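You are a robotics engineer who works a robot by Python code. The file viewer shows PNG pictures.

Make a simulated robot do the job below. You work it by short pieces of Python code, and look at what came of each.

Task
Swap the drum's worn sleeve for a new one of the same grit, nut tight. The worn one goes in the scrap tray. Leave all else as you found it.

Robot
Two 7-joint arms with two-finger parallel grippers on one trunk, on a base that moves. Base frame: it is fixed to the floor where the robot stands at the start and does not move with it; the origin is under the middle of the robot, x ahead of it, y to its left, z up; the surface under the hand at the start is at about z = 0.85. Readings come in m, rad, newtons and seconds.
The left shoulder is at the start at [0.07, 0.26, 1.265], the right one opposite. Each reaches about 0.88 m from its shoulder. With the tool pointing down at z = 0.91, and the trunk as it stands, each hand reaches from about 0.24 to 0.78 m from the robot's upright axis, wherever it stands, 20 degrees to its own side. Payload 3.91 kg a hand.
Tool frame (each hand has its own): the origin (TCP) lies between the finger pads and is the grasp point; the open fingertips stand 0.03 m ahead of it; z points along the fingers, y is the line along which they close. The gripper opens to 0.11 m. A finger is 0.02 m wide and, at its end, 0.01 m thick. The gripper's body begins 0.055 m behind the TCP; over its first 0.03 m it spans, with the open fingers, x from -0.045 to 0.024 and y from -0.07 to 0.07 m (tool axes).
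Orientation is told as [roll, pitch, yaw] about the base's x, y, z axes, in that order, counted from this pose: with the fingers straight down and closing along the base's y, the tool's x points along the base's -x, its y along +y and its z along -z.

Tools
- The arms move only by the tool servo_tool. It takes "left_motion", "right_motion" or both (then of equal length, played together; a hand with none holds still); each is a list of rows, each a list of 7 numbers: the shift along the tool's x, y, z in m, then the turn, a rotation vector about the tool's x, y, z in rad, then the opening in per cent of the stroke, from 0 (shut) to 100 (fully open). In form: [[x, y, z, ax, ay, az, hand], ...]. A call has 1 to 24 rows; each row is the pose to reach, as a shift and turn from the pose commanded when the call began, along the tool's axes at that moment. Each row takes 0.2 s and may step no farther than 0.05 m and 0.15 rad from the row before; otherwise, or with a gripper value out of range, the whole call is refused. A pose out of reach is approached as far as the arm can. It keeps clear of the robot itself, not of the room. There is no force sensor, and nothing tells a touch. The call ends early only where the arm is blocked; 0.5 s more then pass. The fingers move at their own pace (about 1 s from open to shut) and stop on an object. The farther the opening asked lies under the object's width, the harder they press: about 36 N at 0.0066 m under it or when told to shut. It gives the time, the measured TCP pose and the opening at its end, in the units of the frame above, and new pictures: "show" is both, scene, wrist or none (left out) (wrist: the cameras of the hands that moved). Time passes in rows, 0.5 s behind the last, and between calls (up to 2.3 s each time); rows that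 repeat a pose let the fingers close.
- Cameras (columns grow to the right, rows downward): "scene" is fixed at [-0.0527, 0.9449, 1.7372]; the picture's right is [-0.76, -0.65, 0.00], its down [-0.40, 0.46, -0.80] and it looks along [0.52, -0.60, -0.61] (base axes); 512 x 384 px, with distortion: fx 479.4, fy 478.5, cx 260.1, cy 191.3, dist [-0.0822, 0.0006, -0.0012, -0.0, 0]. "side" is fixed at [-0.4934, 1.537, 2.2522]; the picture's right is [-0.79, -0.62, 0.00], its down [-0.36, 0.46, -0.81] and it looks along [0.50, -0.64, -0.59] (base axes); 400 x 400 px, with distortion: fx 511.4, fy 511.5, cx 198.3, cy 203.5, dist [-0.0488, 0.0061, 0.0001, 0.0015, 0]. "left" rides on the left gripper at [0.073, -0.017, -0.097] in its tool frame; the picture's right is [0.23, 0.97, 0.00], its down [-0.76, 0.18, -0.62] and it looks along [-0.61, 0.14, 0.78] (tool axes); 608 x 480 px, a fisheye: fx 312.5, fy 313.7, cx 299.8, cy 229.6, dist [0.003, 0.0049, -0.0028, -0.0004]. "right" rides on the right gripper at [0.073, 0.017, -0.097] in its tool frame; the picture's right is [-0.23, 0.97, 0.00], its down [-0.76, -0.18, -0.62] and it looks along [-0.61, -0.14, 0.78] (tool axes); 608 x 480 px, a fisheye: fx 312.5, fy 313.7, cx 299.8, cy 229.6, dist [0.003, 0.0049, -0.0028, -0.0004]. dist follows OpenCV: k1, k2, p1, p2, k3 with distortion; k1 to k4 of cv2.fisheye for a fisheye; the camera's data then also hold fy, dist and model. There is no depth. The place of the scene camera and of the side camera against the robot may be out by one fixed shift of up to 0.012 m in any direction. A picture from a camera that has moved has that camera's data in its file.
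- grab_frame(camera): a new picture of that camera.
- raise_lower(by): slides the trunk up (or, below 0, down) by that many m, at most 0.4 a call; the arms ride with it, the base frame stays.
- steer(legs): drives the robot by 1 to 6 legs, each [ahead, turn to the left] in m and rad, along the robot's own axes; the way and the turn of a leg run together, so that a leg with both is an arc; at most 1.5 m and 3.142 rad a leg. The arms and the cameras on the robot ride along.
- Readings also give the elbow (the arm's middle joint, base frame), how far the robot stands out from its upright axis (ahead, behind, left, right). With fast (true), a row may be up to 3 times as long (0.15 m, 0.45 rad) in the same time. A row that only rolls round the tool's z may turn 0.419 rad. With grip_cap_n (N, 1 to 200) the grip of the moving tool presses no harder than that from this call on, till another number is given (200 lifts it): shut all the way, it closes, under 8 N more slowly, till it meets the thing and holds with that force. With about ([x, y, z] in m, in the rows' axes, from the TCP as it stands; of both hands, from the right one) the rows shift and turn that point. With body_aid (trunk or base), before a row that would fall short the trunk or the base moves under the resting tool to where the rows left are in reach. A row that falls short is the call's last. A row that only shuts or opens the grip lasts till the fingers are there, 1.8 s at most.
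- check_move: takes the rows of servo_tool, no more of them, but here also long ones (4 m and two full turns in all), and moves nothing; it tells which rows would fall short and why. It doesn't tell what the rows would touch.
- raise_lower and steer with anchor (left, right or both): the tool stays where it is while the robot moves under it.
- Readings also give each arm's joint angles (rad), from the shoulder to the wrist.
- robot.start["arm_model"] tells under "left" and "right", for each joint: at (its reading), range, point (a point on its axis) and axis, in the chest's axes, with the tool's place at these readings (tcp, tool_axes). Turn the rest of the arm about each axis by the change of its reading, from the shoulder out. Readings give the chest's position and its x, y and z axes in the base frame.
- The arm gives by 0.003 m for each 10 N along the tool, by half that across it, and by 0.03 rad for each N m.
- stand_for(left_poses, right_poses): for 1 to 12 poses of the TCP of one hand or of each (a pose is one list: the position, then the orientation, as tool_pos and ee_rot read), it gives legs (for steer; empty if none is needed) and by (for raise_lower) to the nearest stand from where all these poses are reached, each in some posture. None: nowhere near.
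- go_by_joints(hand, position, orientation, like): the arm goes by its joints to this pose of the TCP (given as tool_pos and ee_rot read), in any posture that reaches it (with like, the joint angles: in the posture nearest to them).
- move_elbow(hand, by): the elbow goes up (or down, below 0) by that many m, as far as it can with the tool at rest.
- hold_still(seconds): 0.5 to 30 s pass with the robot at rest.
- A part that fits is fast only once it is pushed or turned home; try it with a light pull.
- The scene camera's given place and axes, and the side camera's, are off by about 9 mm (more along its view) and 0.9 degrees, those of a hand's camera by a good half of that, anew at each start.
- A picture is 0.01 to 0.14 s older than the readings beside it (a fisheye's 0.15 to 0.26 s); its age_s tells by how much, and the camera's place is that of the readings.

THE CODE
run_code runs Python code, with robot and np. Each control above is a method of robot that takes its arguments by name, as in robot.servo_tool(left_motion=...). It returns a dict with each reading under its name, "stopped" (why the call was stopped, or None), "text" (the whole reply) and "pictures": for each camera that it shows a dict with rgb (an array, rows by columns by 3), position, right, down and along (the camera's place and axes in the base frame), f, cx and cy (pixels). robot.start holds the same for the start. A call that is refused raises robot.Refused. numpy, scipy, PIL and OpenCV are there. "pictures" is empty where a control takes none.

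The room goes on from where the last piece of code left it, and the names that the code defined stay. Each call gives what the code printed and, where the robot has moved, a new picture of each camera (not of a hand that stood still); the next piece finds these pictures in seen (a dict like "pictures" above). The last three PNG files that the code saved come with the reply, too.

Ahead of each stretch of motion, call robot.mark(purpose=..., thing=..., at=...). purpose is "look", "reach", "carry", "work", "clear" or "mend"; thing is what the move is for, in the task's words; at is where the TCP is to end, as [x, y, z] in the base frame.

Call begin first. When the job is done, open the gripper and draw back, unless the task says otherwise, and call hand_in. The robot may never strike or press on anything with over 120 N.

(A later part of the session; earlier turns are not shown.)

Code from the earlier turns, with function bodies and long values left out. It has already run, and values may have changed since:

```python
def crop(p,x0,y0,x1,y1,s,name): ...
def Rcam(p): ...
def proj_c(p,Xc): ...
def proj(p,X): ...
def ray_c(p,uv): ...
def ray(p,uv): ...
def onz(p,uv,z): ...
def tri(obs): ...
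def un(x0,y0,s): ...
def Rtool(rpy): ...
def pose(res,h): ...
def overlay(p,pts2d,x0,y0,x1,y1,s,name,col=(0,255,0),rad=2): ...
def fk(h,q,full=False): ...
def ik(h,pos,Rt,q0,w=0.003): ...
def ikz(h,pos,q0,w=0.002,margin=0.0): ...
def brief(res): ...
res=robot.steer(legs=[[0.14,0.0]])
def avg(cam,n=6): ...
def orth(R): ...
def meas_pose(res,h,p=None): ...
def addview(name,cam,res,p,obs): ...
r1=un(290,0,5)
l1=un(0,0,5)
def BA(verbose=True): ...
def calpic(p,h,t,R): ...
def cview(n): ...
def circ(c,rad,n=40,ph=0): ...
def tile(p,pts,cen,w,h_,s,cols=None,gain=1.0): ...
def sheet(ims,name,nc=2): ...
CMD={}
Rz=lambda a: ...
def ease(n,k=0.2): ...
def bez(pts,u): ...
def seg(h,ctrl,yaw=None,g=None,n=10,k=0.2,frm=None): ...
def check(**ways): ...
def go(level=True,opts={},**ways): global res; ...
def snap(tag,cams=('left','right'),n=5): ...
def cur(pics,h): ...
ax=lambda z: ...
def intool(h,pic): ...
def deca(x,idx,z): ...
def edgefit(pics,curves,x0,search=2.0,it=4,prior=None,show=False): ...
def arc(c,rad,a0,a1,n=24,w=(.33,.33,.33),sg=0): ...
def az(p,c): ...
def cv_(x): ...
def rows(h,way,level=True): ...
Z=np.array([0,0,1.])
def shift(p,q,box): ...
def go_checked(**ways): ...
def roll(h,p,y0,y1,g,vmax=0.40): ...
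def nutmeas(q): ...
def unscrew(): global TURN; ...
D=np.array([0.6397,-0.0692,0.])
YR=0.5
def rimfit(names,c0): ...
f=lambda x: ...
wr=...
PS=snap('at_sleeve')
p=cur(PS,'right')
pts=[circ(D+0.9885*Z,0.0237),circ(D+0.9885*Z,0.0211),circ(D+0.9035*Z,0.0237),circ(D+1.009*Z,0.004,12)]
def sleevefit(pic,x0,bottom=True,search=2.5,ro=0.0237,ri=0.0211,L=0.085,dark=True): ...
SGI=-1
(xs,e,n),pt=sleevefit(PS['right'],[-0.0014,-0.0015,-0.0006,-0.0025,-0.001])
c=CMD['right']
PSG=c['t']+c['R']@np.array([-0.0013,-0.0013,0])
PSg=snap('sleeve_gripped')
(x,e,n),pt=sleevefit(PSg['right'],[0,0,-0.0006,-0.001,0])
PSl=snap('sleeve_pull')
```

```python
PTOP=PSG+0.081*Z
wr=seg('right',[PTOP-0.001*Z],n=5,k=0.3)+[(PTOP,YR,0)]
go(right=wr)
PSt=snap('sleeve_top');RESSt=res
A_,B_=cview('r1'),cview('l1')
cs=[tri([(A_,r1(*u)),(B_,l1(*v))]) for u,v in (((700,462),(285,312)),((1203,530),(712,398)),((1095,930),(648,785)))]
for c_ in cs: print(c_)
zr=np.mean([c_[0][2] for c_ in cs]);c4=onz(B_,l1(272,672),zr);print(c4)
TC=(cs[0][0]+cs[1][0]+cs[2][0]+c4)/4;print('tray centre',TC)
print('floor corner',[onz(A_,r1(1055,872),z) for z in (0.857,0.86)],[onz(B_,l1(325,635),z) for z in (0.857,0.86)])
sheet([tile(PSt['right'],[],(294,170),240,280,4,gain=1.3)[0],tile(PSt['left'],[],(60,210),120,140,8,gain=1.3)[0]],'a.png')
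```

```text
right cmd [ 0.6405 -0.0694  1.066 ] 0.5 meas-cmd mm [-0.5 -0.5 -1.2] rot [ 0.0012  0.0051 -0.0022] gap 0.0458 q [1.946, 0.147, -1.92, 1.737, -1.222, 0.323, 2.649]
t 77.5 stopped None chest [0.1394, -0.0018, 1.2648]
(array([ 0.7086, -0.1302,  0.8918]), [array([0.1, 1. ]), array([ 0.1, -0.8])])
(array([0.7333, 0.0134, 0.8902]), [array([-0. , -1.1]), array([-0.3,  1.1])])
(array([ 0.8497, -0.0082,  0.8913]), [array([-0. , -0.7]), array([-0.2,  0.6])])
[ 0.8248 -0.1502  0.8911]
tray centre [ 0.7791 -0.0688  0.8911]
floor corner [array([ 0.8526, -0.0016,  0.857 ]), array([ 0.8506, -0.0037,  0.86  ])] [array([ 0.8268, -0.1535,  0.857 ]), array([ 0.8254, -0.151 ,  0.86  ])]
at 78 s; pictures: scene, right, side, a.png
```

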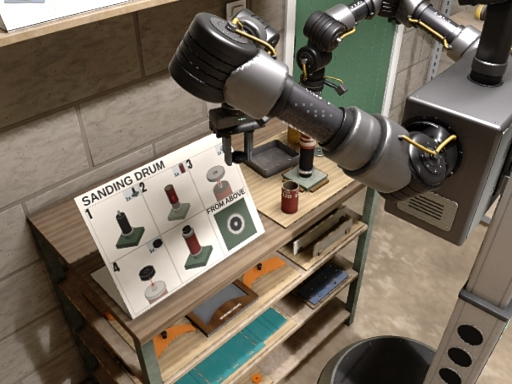

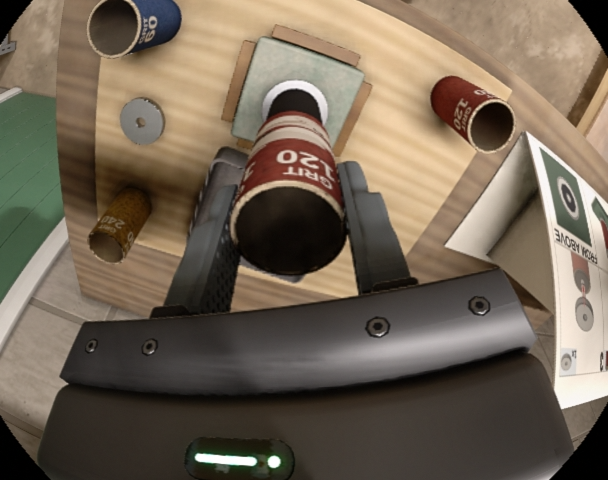

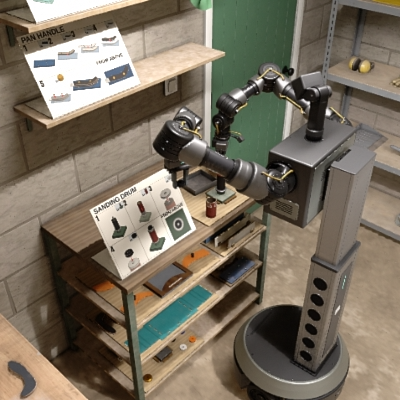

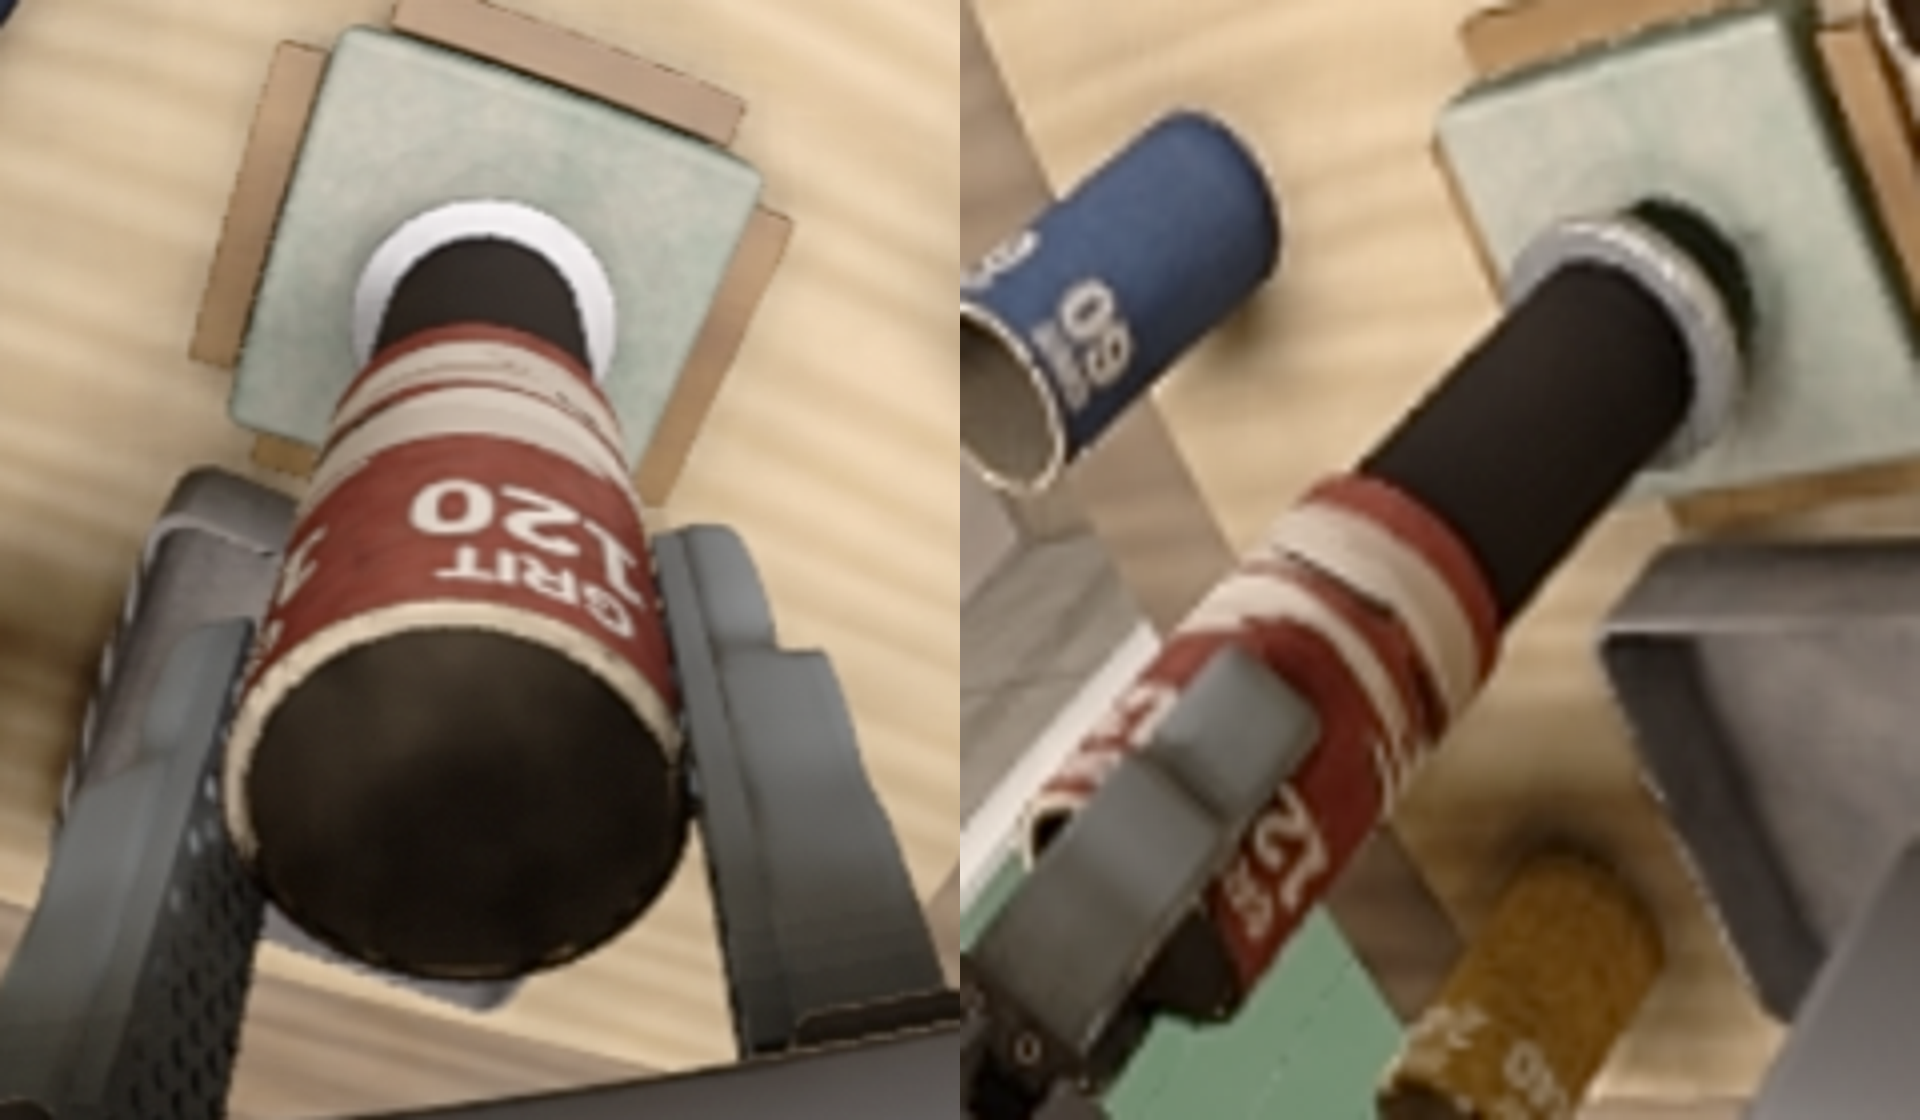

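```python
TR=np.array([0.779,-0.069,0.9455])
robot.mark(purpose='carry',thing='worn sleeve',at=TR.tolist())
up=[(PTOP+d*Z,YR,0) for d in (0.006,0.018,0.032)]
wr=up+seg('right',[PTOP+0.06*Z,[0.75,-0.069,1.14],[0.779,-0.069,1.06],TR+0.012*Z],n=11,k=0.2,frm=up[-1])+[(TR+d*Z,YR,0) for d in (0.005,0.001,0.0)]
print(np.array([w[0] for w in wr]))
ok=go_checked(right=wr)
PT=snap('tray');REST=res
sheet([tile(PT['right'],[],(294,170),240,280,4,gain=1.3)[0],tile(PT['left'],[],(110,240),120,140,8,gain=1.3)[0]],'a.png')
```

```text
[[ 0.6405 -0.0694  1.072 ]
 [ 0.6405 -0.0694  1.084 ]
 [ 0.6405 -0.0694  1.098 ]
 [ 0.6459 -0.0693  1.1077]
 [ 0.665  -0.0693  1.1156]
 [ 0.6922 -0.0692  1.1154]
 [ 0.718  -0.0691  1.1065]
 [ 0.7398 -0.0691  1.0902]
 [ 0.7562 -0.069   1.0684]
 [ 0.7674 -0.069   1.0434]
 [ 0.7742 -0.069   1.0169]
 [ 0.7777 -0.069   0.9898]
 [ 0.7789 -0.069   0.969 ]
 [ 0.779  -0.069   0.9575]
 [ 0.779  -0.069   0.9505]
 [ 0.779  -0.069   0.9465]
 [ 0.779  -0.069   0.9455]]
right cmd [ 0.779  -0.069   0.9455] 0.5 meas-cmd mm [ 1.2 -0.4  0.2] rot [ 0.0003  0.0017 -0.0011] gap 0.0458 q [1.67, -0.106, -2.206, 0.871, -1.108, 0.482, 2.129]
t 81.2 stopped None chest [0.1382, -0.0006, 1.264]
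at 81 s; pictures: scene, right, side, a.png
```

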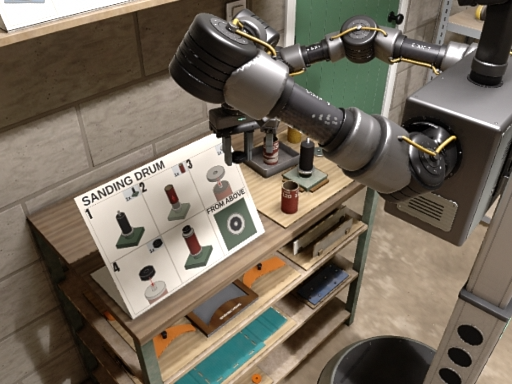

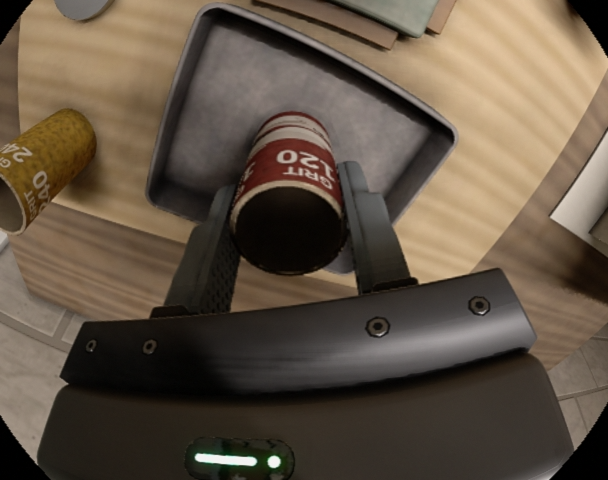

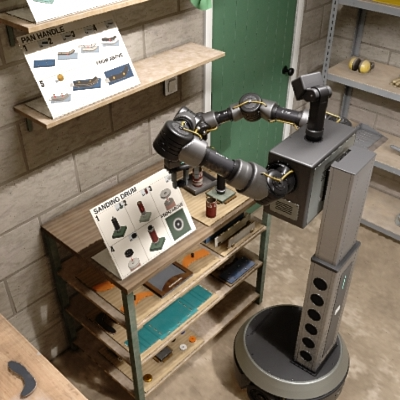

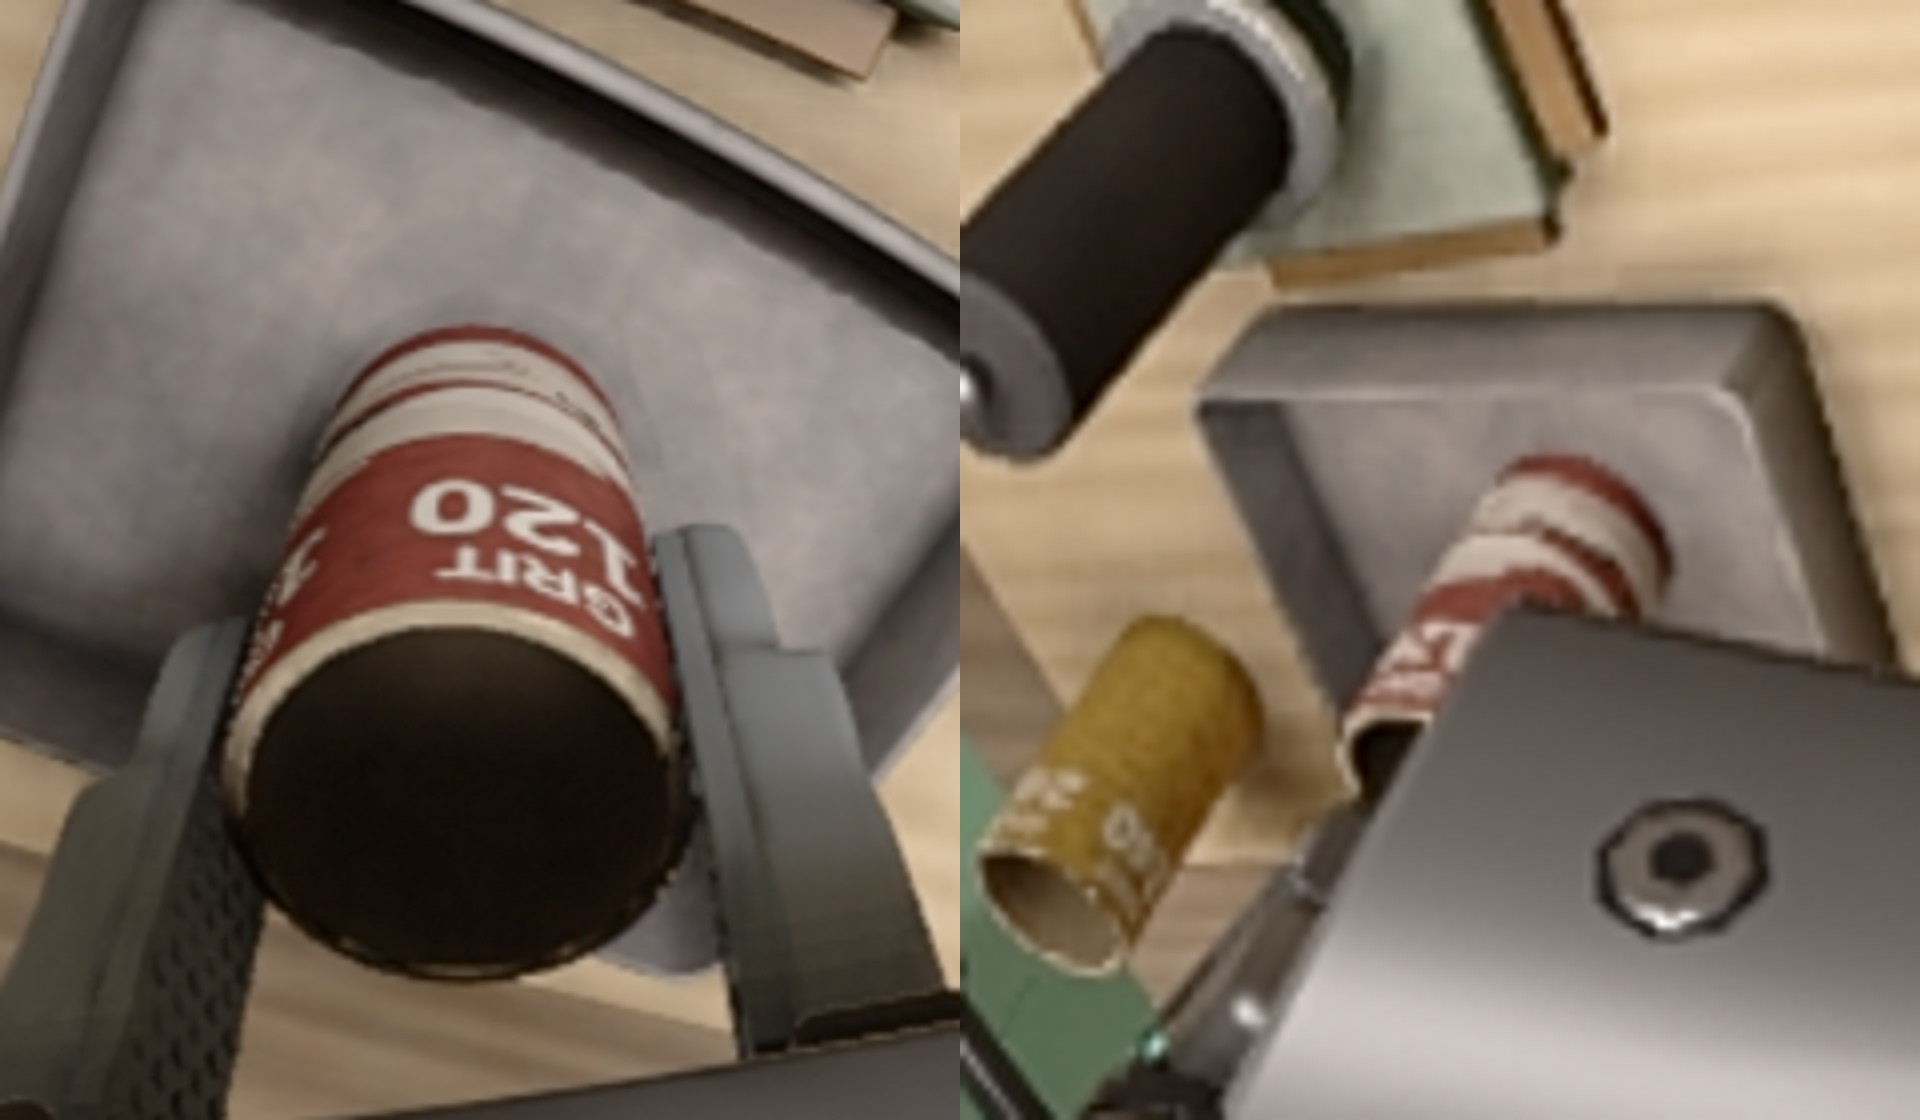

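```python
RED=np.array([0.5856,0.0798,0.9412])
robot.mark(purpose='reach',thing='new sleeve, grit 120',at=RED.tolist())
T0=TR-0.002*Z
rel=[(T0,YR,0),(T0,YR,66),(T0+0.008*Z,YR,66),(T0+0.025*Z,YR,66),(T0+0.05*Z,YR,66)]
wr=rel+seg('right',[[0.779,-0.069,1.06],[0.70,0.04,1.09],[RED[0],RED[1],1.09],[RED[0],RED[1],1.04],RED+0.010*Z],n=13,k=0.2,frm=rel[-1])+[(RED+0.002*Z,YR,66),(RED,YR,66)]
print(np.array([w[0] for w in wr]))
ok=go_checked(right=wr)
PR=snap('at_red');RESR=res
(x,e,n),pt=sleevefit(PR['right'],[0,0,-0.001,-0.001,-0.0005]);print(x,e,n)
tile(pt,[circ(x[:3],0.0237),circ(x[:3],0.0211),circ([x[3],x[4],x[2]+0.085],0.0237)],(294,200),240,240,5,gain=1.5)[0].save('a.png')
```

```text
[[ 0.779  -0.069   0.9435]
 [ 0.779  -0.069   0.9435]
 [ 0.779  -0.069   0.9515]
 [ 0.779  -0.069   0.9685]
 [ 0.779  -0.069   0.9935]
 [ 0.7778 -0.0674  1.0062]
 [ 0.7705 -0.0585  1.0251]
 [ 0.7535 -0.04    1.0443]
 [ 0.732  -0.0192  1.0574]
 [ 0.7083  0.0016  1.0659]
 [ 0.6828  0.0216  1.0703]
 [ 0.6561  0.0404  1.07  ]
 [ 0.6292  0.0574  1.0631]
 [ 0.6052  0.0707  1.0459]
 [ 0.5909  0.0776  1.0177]
 [ 0.5863  0.0796  0.9864]
 [ 0.5856  0.0798  0.9641]
 [ 0.5856  0.0798  0.9512]
 [ 0.5856  0.0798  0.9432]
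 [ 0.5856  0.0798  0.9412]]
right cmd [0.5856 0.0798 0.9412] 0.5 meas-cmd mm [-1.4  0.  -1. ] rot [-0.0002  0.002  -0.0008] gap 0.0732 q [1.672, -0.246, -1.943, 1.478, -1.182, 0.136, 2.8]
t 85.8 stopped None chest [0.1375, -0.0006, 1.2648]
[ 0.0004  0.0002 -0.0015 -0.0004 -0.0004] 0.17207436883147936 98
at 86 s; pictures: scene, right, side, a.png
```

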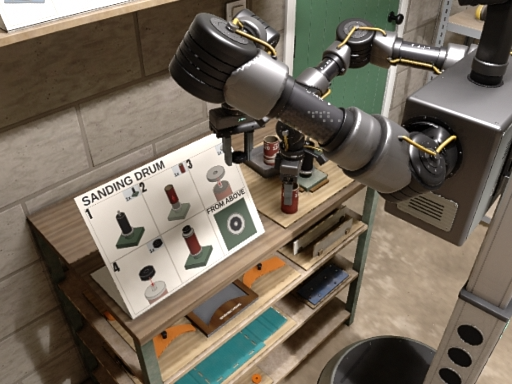

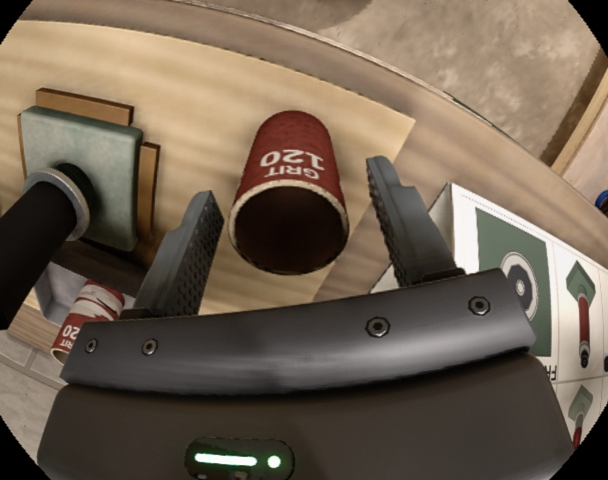

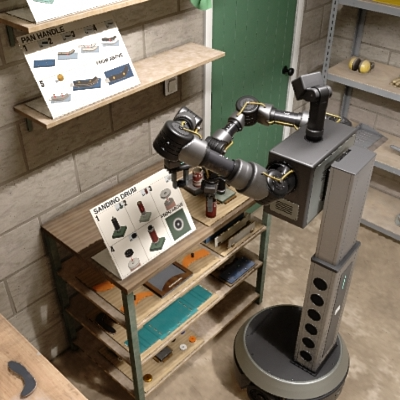

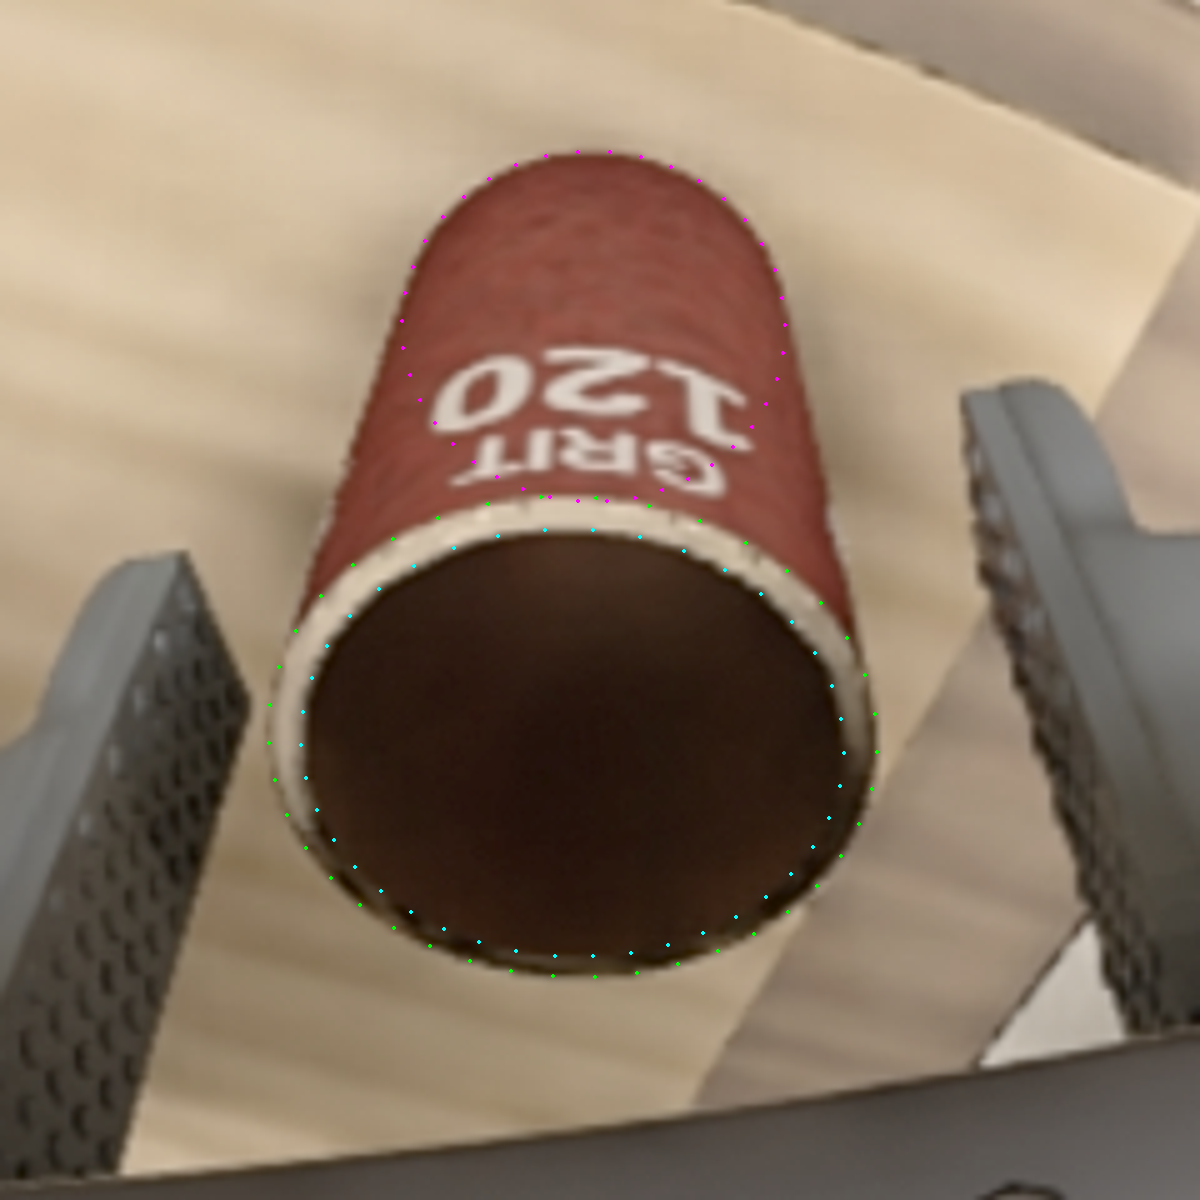

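```python
go(right=[(RED,YR,0)])
if 0.044<res['right_finger_gap']<0.049:
    HOV=np.array([PTOP[0],PTOP[1],1.076])
    robot.mark(purpose='carry',thing='new sleeve, grit 120',at=PSG.tolist())
    up=[(RED+d*Z,YR,0) for d in (0.004,0.016)]
    wr=up+seg('right',[RED+0.16*Z,[RED[0],RED[1],1.14],[HOV[0],HOV[1],1.135],[HOV[0],HOV[1],1.13],HOV+0.026*Z],n=11,k=0.25,frm=up[-1])+[(HOV+d*Z,YR,0) for d in (0.015,0.006,0.001,0.0)]
    print(np.array([w[0] for w in wr]))
    ok=go_checked(right=wr)
PH=snap('hover_sleeve');RESH=res
(x,e,n),pt=sleevefit(PH['right'],[0,0,-0.001,-0.001,-0.0005]);print(x,e,n)
sheet([tile(q['right'],[],(294,110),120,120,7,gain=1.3)[0] for q in (PH,PSt)]+[tile(q['left'],[],(60,200),105,105,8,gain=1.3)[0] for q in (PH,PSt)],'a.png')
```

```text
right cmd [0.5856 0.0798 0.9412] 0.5 meas-cmd mm [-1.2  0.2 -1.1] rot [-0.0024  0.0015 -0.0012] gap 0.0445 q [1.672, -0.248, -1.943, 1.475, -1.185, 0.138, 2.8]
t 87.8 stopped None chest [0.1377, -0.0005, 1.2648]
[[ 0.5856  0.0798  0.9452]
 [ 0.5856  0.0798  0.9572]
 [ 0.5856  0.0798  0.9701]
 [ 0.5857  0.0796  0.9922]
 [ 0.5862  0.0782  1.0233]
 [ 0.588   0.0732  1.0563]
 [ 0.5926  0.0608  1.0869]
 [ 0.6009  0.0383  1.1099]
 [ 0.6115  0.0094  1.1228]
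 [ 0.6229 -0.0216  1.1279]
 [ 0.6336 -0.0507  1.1258]
 [ 0.6399 -0.0677  1.1147]
 [ 0.6405 -0.0694  1.102 ]
 [ 0.6405 -0.0694  1.091 ]
 [ 0.6405 -0.0694  1.082 ]
 [ 0.6405 -0.0694  1.077 ]
 [ 0.6405 -0.0694  1.076 ]]
right cmd [ 0.6405 -0.0694  1.076 ] 0.5 meas-cmd mm [ 0.1 -0.5 -0.8] rot [-0.0013  0.0039 -0.0013] gap 0.0441 q [1.995, 0.14, -1.962, 1.744, -1.176, 0.363, 2.662]
t 91.3 stopped None chest [0.1387, -0.0006, 1.2657]
[-0.0008 -0.0003 -0.0008 -0.0013 -0.0004] 0.21259684017044356 93
at 91 s; pictures: scene, right, side, a.png
```

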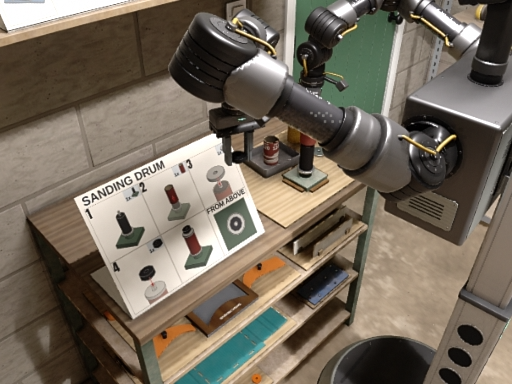

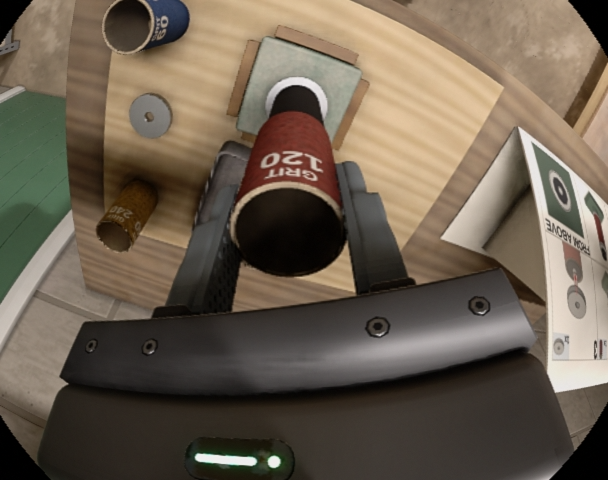

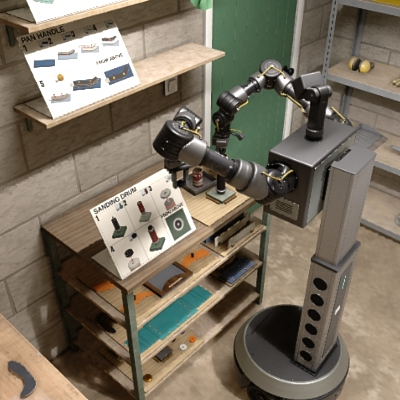

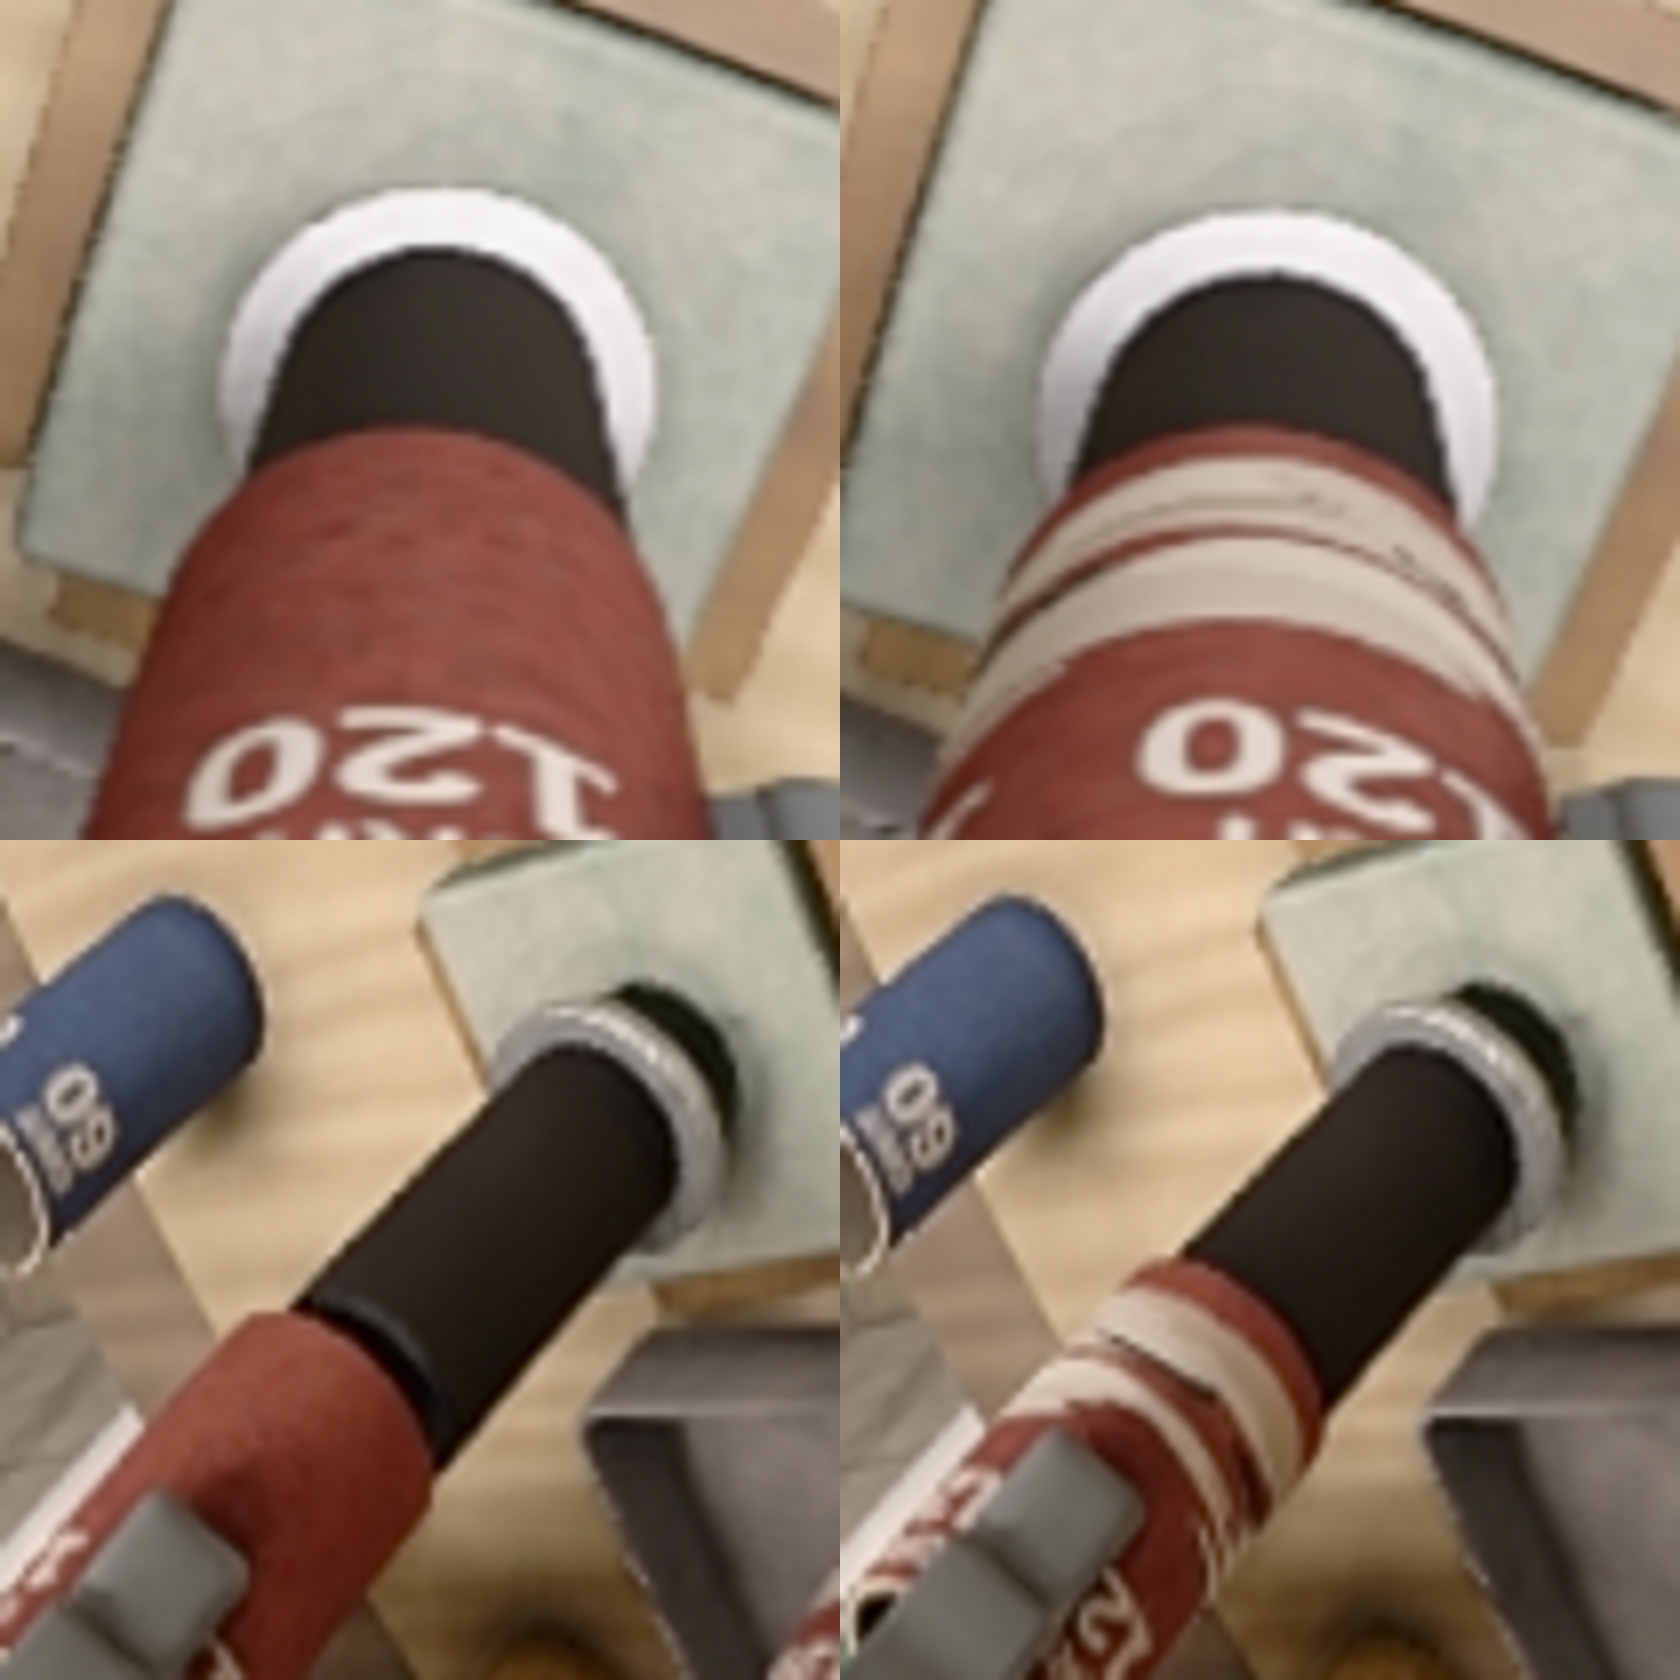

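```python
def line(c,rad,a,z0,z1,n=12,w=(.33,.33,.33),sg=0):
    z=np.linspace(z0,z1,n);X=np.c_[np.full(n,c[0]+rad*np.cos(a)),np.full(n,c[1]+rad*np.sin(a)),z]
    return X,X+[0,0,0.0005],w,sg
def sil(p,c,rad):
    d=p['position'][:2]-np.array(c[:2]);a0=np.arctan2(d[1],d[0]);b=np.arccos(rad/np.linalg.norm(d));return a0-b,a0+b
for nm,q,rs,zb in (('ref',PSt,RESSt,0.9815),('new',PH,RESH,0.9915)):
    t,R,_=meas_pose(rs,'right',q['right']);pR=calpic(q['right'],'right',t,R)
    tl,Rl,_=meas_pose(rs,'left',q['left']);pL=calpic(q['left'],'left',tl,Rl)
    a0=az(pR,D)
    f=lambda x:[[arc([x[0],x[1],0.9005],x[2],a0-1.6,a0+1.6,30),arc([x[0],x[1],0.9005],x[3],a0-1.3,a0+1.3,30)]]
    xd,e,n=edgefit([pR],f,[0.6397,-0.0692,0.0275,0.0202],search=2.5,prior=[1,1,.0003,.0003]);print(nm,'drum (right cam)',xd,e,n)
    f=lambda x:[[arc([x[0],x[1],zb],0.0237,a0-0.8,a0+0.8,20,w=(1,0,0))]+[line(x,0.0237,a,zb+0.003,zb+0.03,w=(0,.5,.5)) for a in sil(pR,D,0.0237)]]
    xs_,e,n=edgefit([pR],f,[0.6397,-0.0692],search=2.5);print(nm,'sleeve (right cam)',xs_,e,n,'diff mm',(xs_-xd[:2])*1e3)
    aL=az(pL,D);tv=np.array([-np.sin(aL),np.cos(aL)])
    f=lambda x:[[line(D[:2]+tv*x[0],x[1],a,0.93,0.975,16) for a in sil(pL,D,0.0202)]]
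    x1,e,n=edgefit([pL],f,[0.001,0.0202],search=3);
    f=lambda x:[[line(D[:2]+tv*x[0],x[1],a,zb+0.002,zb+0.012,8,w=(0,.5,.5)) for a in sil(pL,D,0.0237)]]
    x2,e2,n2=edgefit([pL],f,[x1[0],0.0237],search=2);print(nm,'left cam: drum',x1,e,n,'sleeve',x2,e2,n2,'diff mm',(x2[0]-x1[0])*1e3,'along',tv)
```

```text
ref drum (right cam) [ 0.6417 -0.0693  0.028   0.0207] 0.11398630923642956 60
ref sleeve (right cam) [ 0.6407 -0.0699] 0.2927171979811276 34 diff mm [-1.088 -0.566]
ref left cam: drum [-0.0029  0.0206] 0.09886136419217448 32 sleeve [-0.0028  0.0241] 0.3502996269382304 15 diff mm 0.10643784808378118 along [-0.9384 -0.3455]
new drum (right cam) [ 0.6404 -0.069   0.0273  0.0202] 0.099476202667043 60
new sleeve (right cam) [ 0.6413 -0.0698] 0.19462197324962927 43 diff mm [ 0.8403 -0.7624]
new left cam: drum [-0.0025  0.0206] 0.050090166850127155 32 sleeve [-0.0014  0.0237] 0.0999995511939476 16 diff mm 1.0427450776317937 along [-0.9383 -0.3459]
at 91 s; pictures: none, as the robot has not moved
```

```python
AX=np.array([HOV[0]+0.0007,HOV[1]+0.001,0])
robot.mark(purpose='carry',thing='new sleeve onto the drum',at=[AX[0],AX[1],0.984])
go(right=[(AX+z*Z,YR,0) for z in (1.0745,1.072,1.068,1.064,1.062)])
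PI_=snap('enter');RESI=res
(x,e,n),pt=sleevefit(PI_['right'],[0,0,-0.001,-0.001,-0.0005]);print(x,e,n)
sheet([tile(PI_['right'],[],(294,150),210,210,4,gain=1.3)[0],tile(PI_['left'],[],(60,200),105,105,8,gain=1.3)[0]],'a.png')
```

```text
right cmd [ 0.6412 -0.0684  1.062 ] 0.5 meas-cmd mm [-0.2 -1.2  0.4] rot [-0.0017  0.0077 -0.0018] gap 0.0441 q [1.969, 0.134, -1.969, 1.735, -1.171, 0.342, 2.658]
t 92.7 stopped None chest [0.1386, -0.0007, 1.2656]
[-0.0009 -0.0003 -0.0007 -0.0012 -0.0003] 0.2899634931004572 96
at 93 s; pictures: scene, right, side, a.png
```

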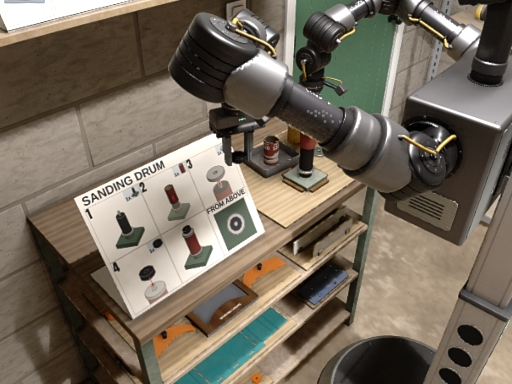

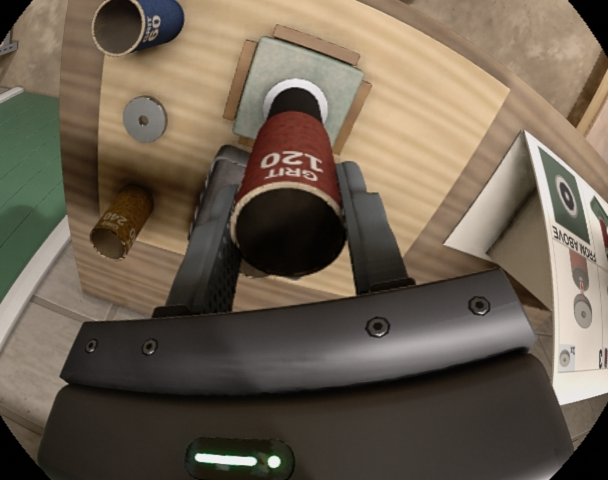

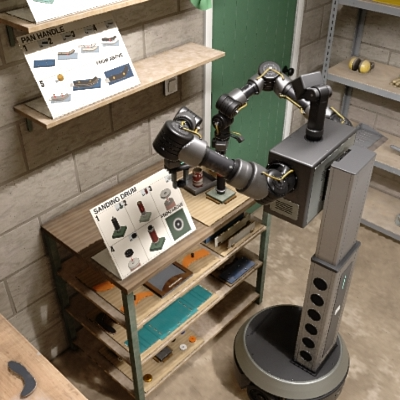

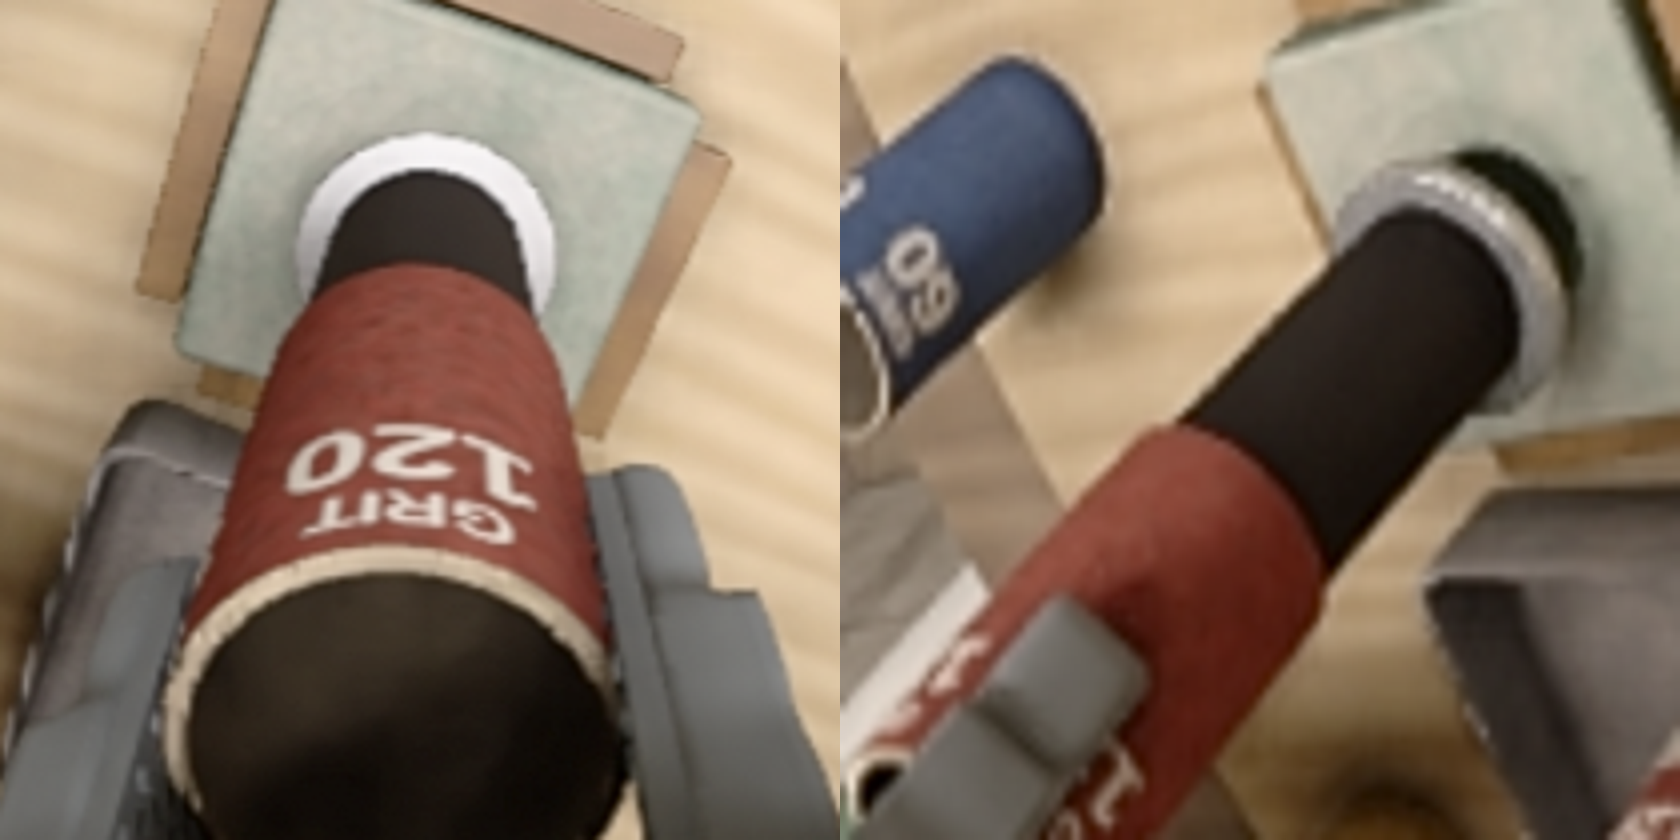

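```python
END=np.array([0.640,-0.069,0.985])
wr=seg('right',[END+0.005*Z],n=6,k=0.25)+[(END+d*Z,YR,0) for d in (0.001,-0.002,-0.003)]
ok=go_checked(right=wr)
PD=snap('seated');RESD=res
(x,e,n),pt=sleevefit(PD['right'],[-0.0009,-0.0003,-0.001,-0.001,-0.0005]);print(x,e,n)
sheet([tile(q['right'],[],(294,190),210,210,4,gain=1.3)[0] for q in (PD,PSg)]+[tile(q['left'],[],(60,200),105,105,8,gain=1.3)[0] for q in (PD,PSg)],'a.png')
```

```text
right cmd [ 0.64  -0.069  0.982] 0.5 meas-cmd mm [-0.6 -0.4  1.8] rot [-0.0026  0.0001 -0.0012] gap 0.0441 q [1.826, 0.113, -2.037, 1.716, -1.105, 0.19, 2.655]
t 94.7 stopped None chest [0.1381, 0.0001, 1.2646]
[-0.0009 -0.0003 -0.0006 -0.0015 -0.0006] 0.29874082147327785 94
at 95 s; pictures: scene, right, side, a.png
```

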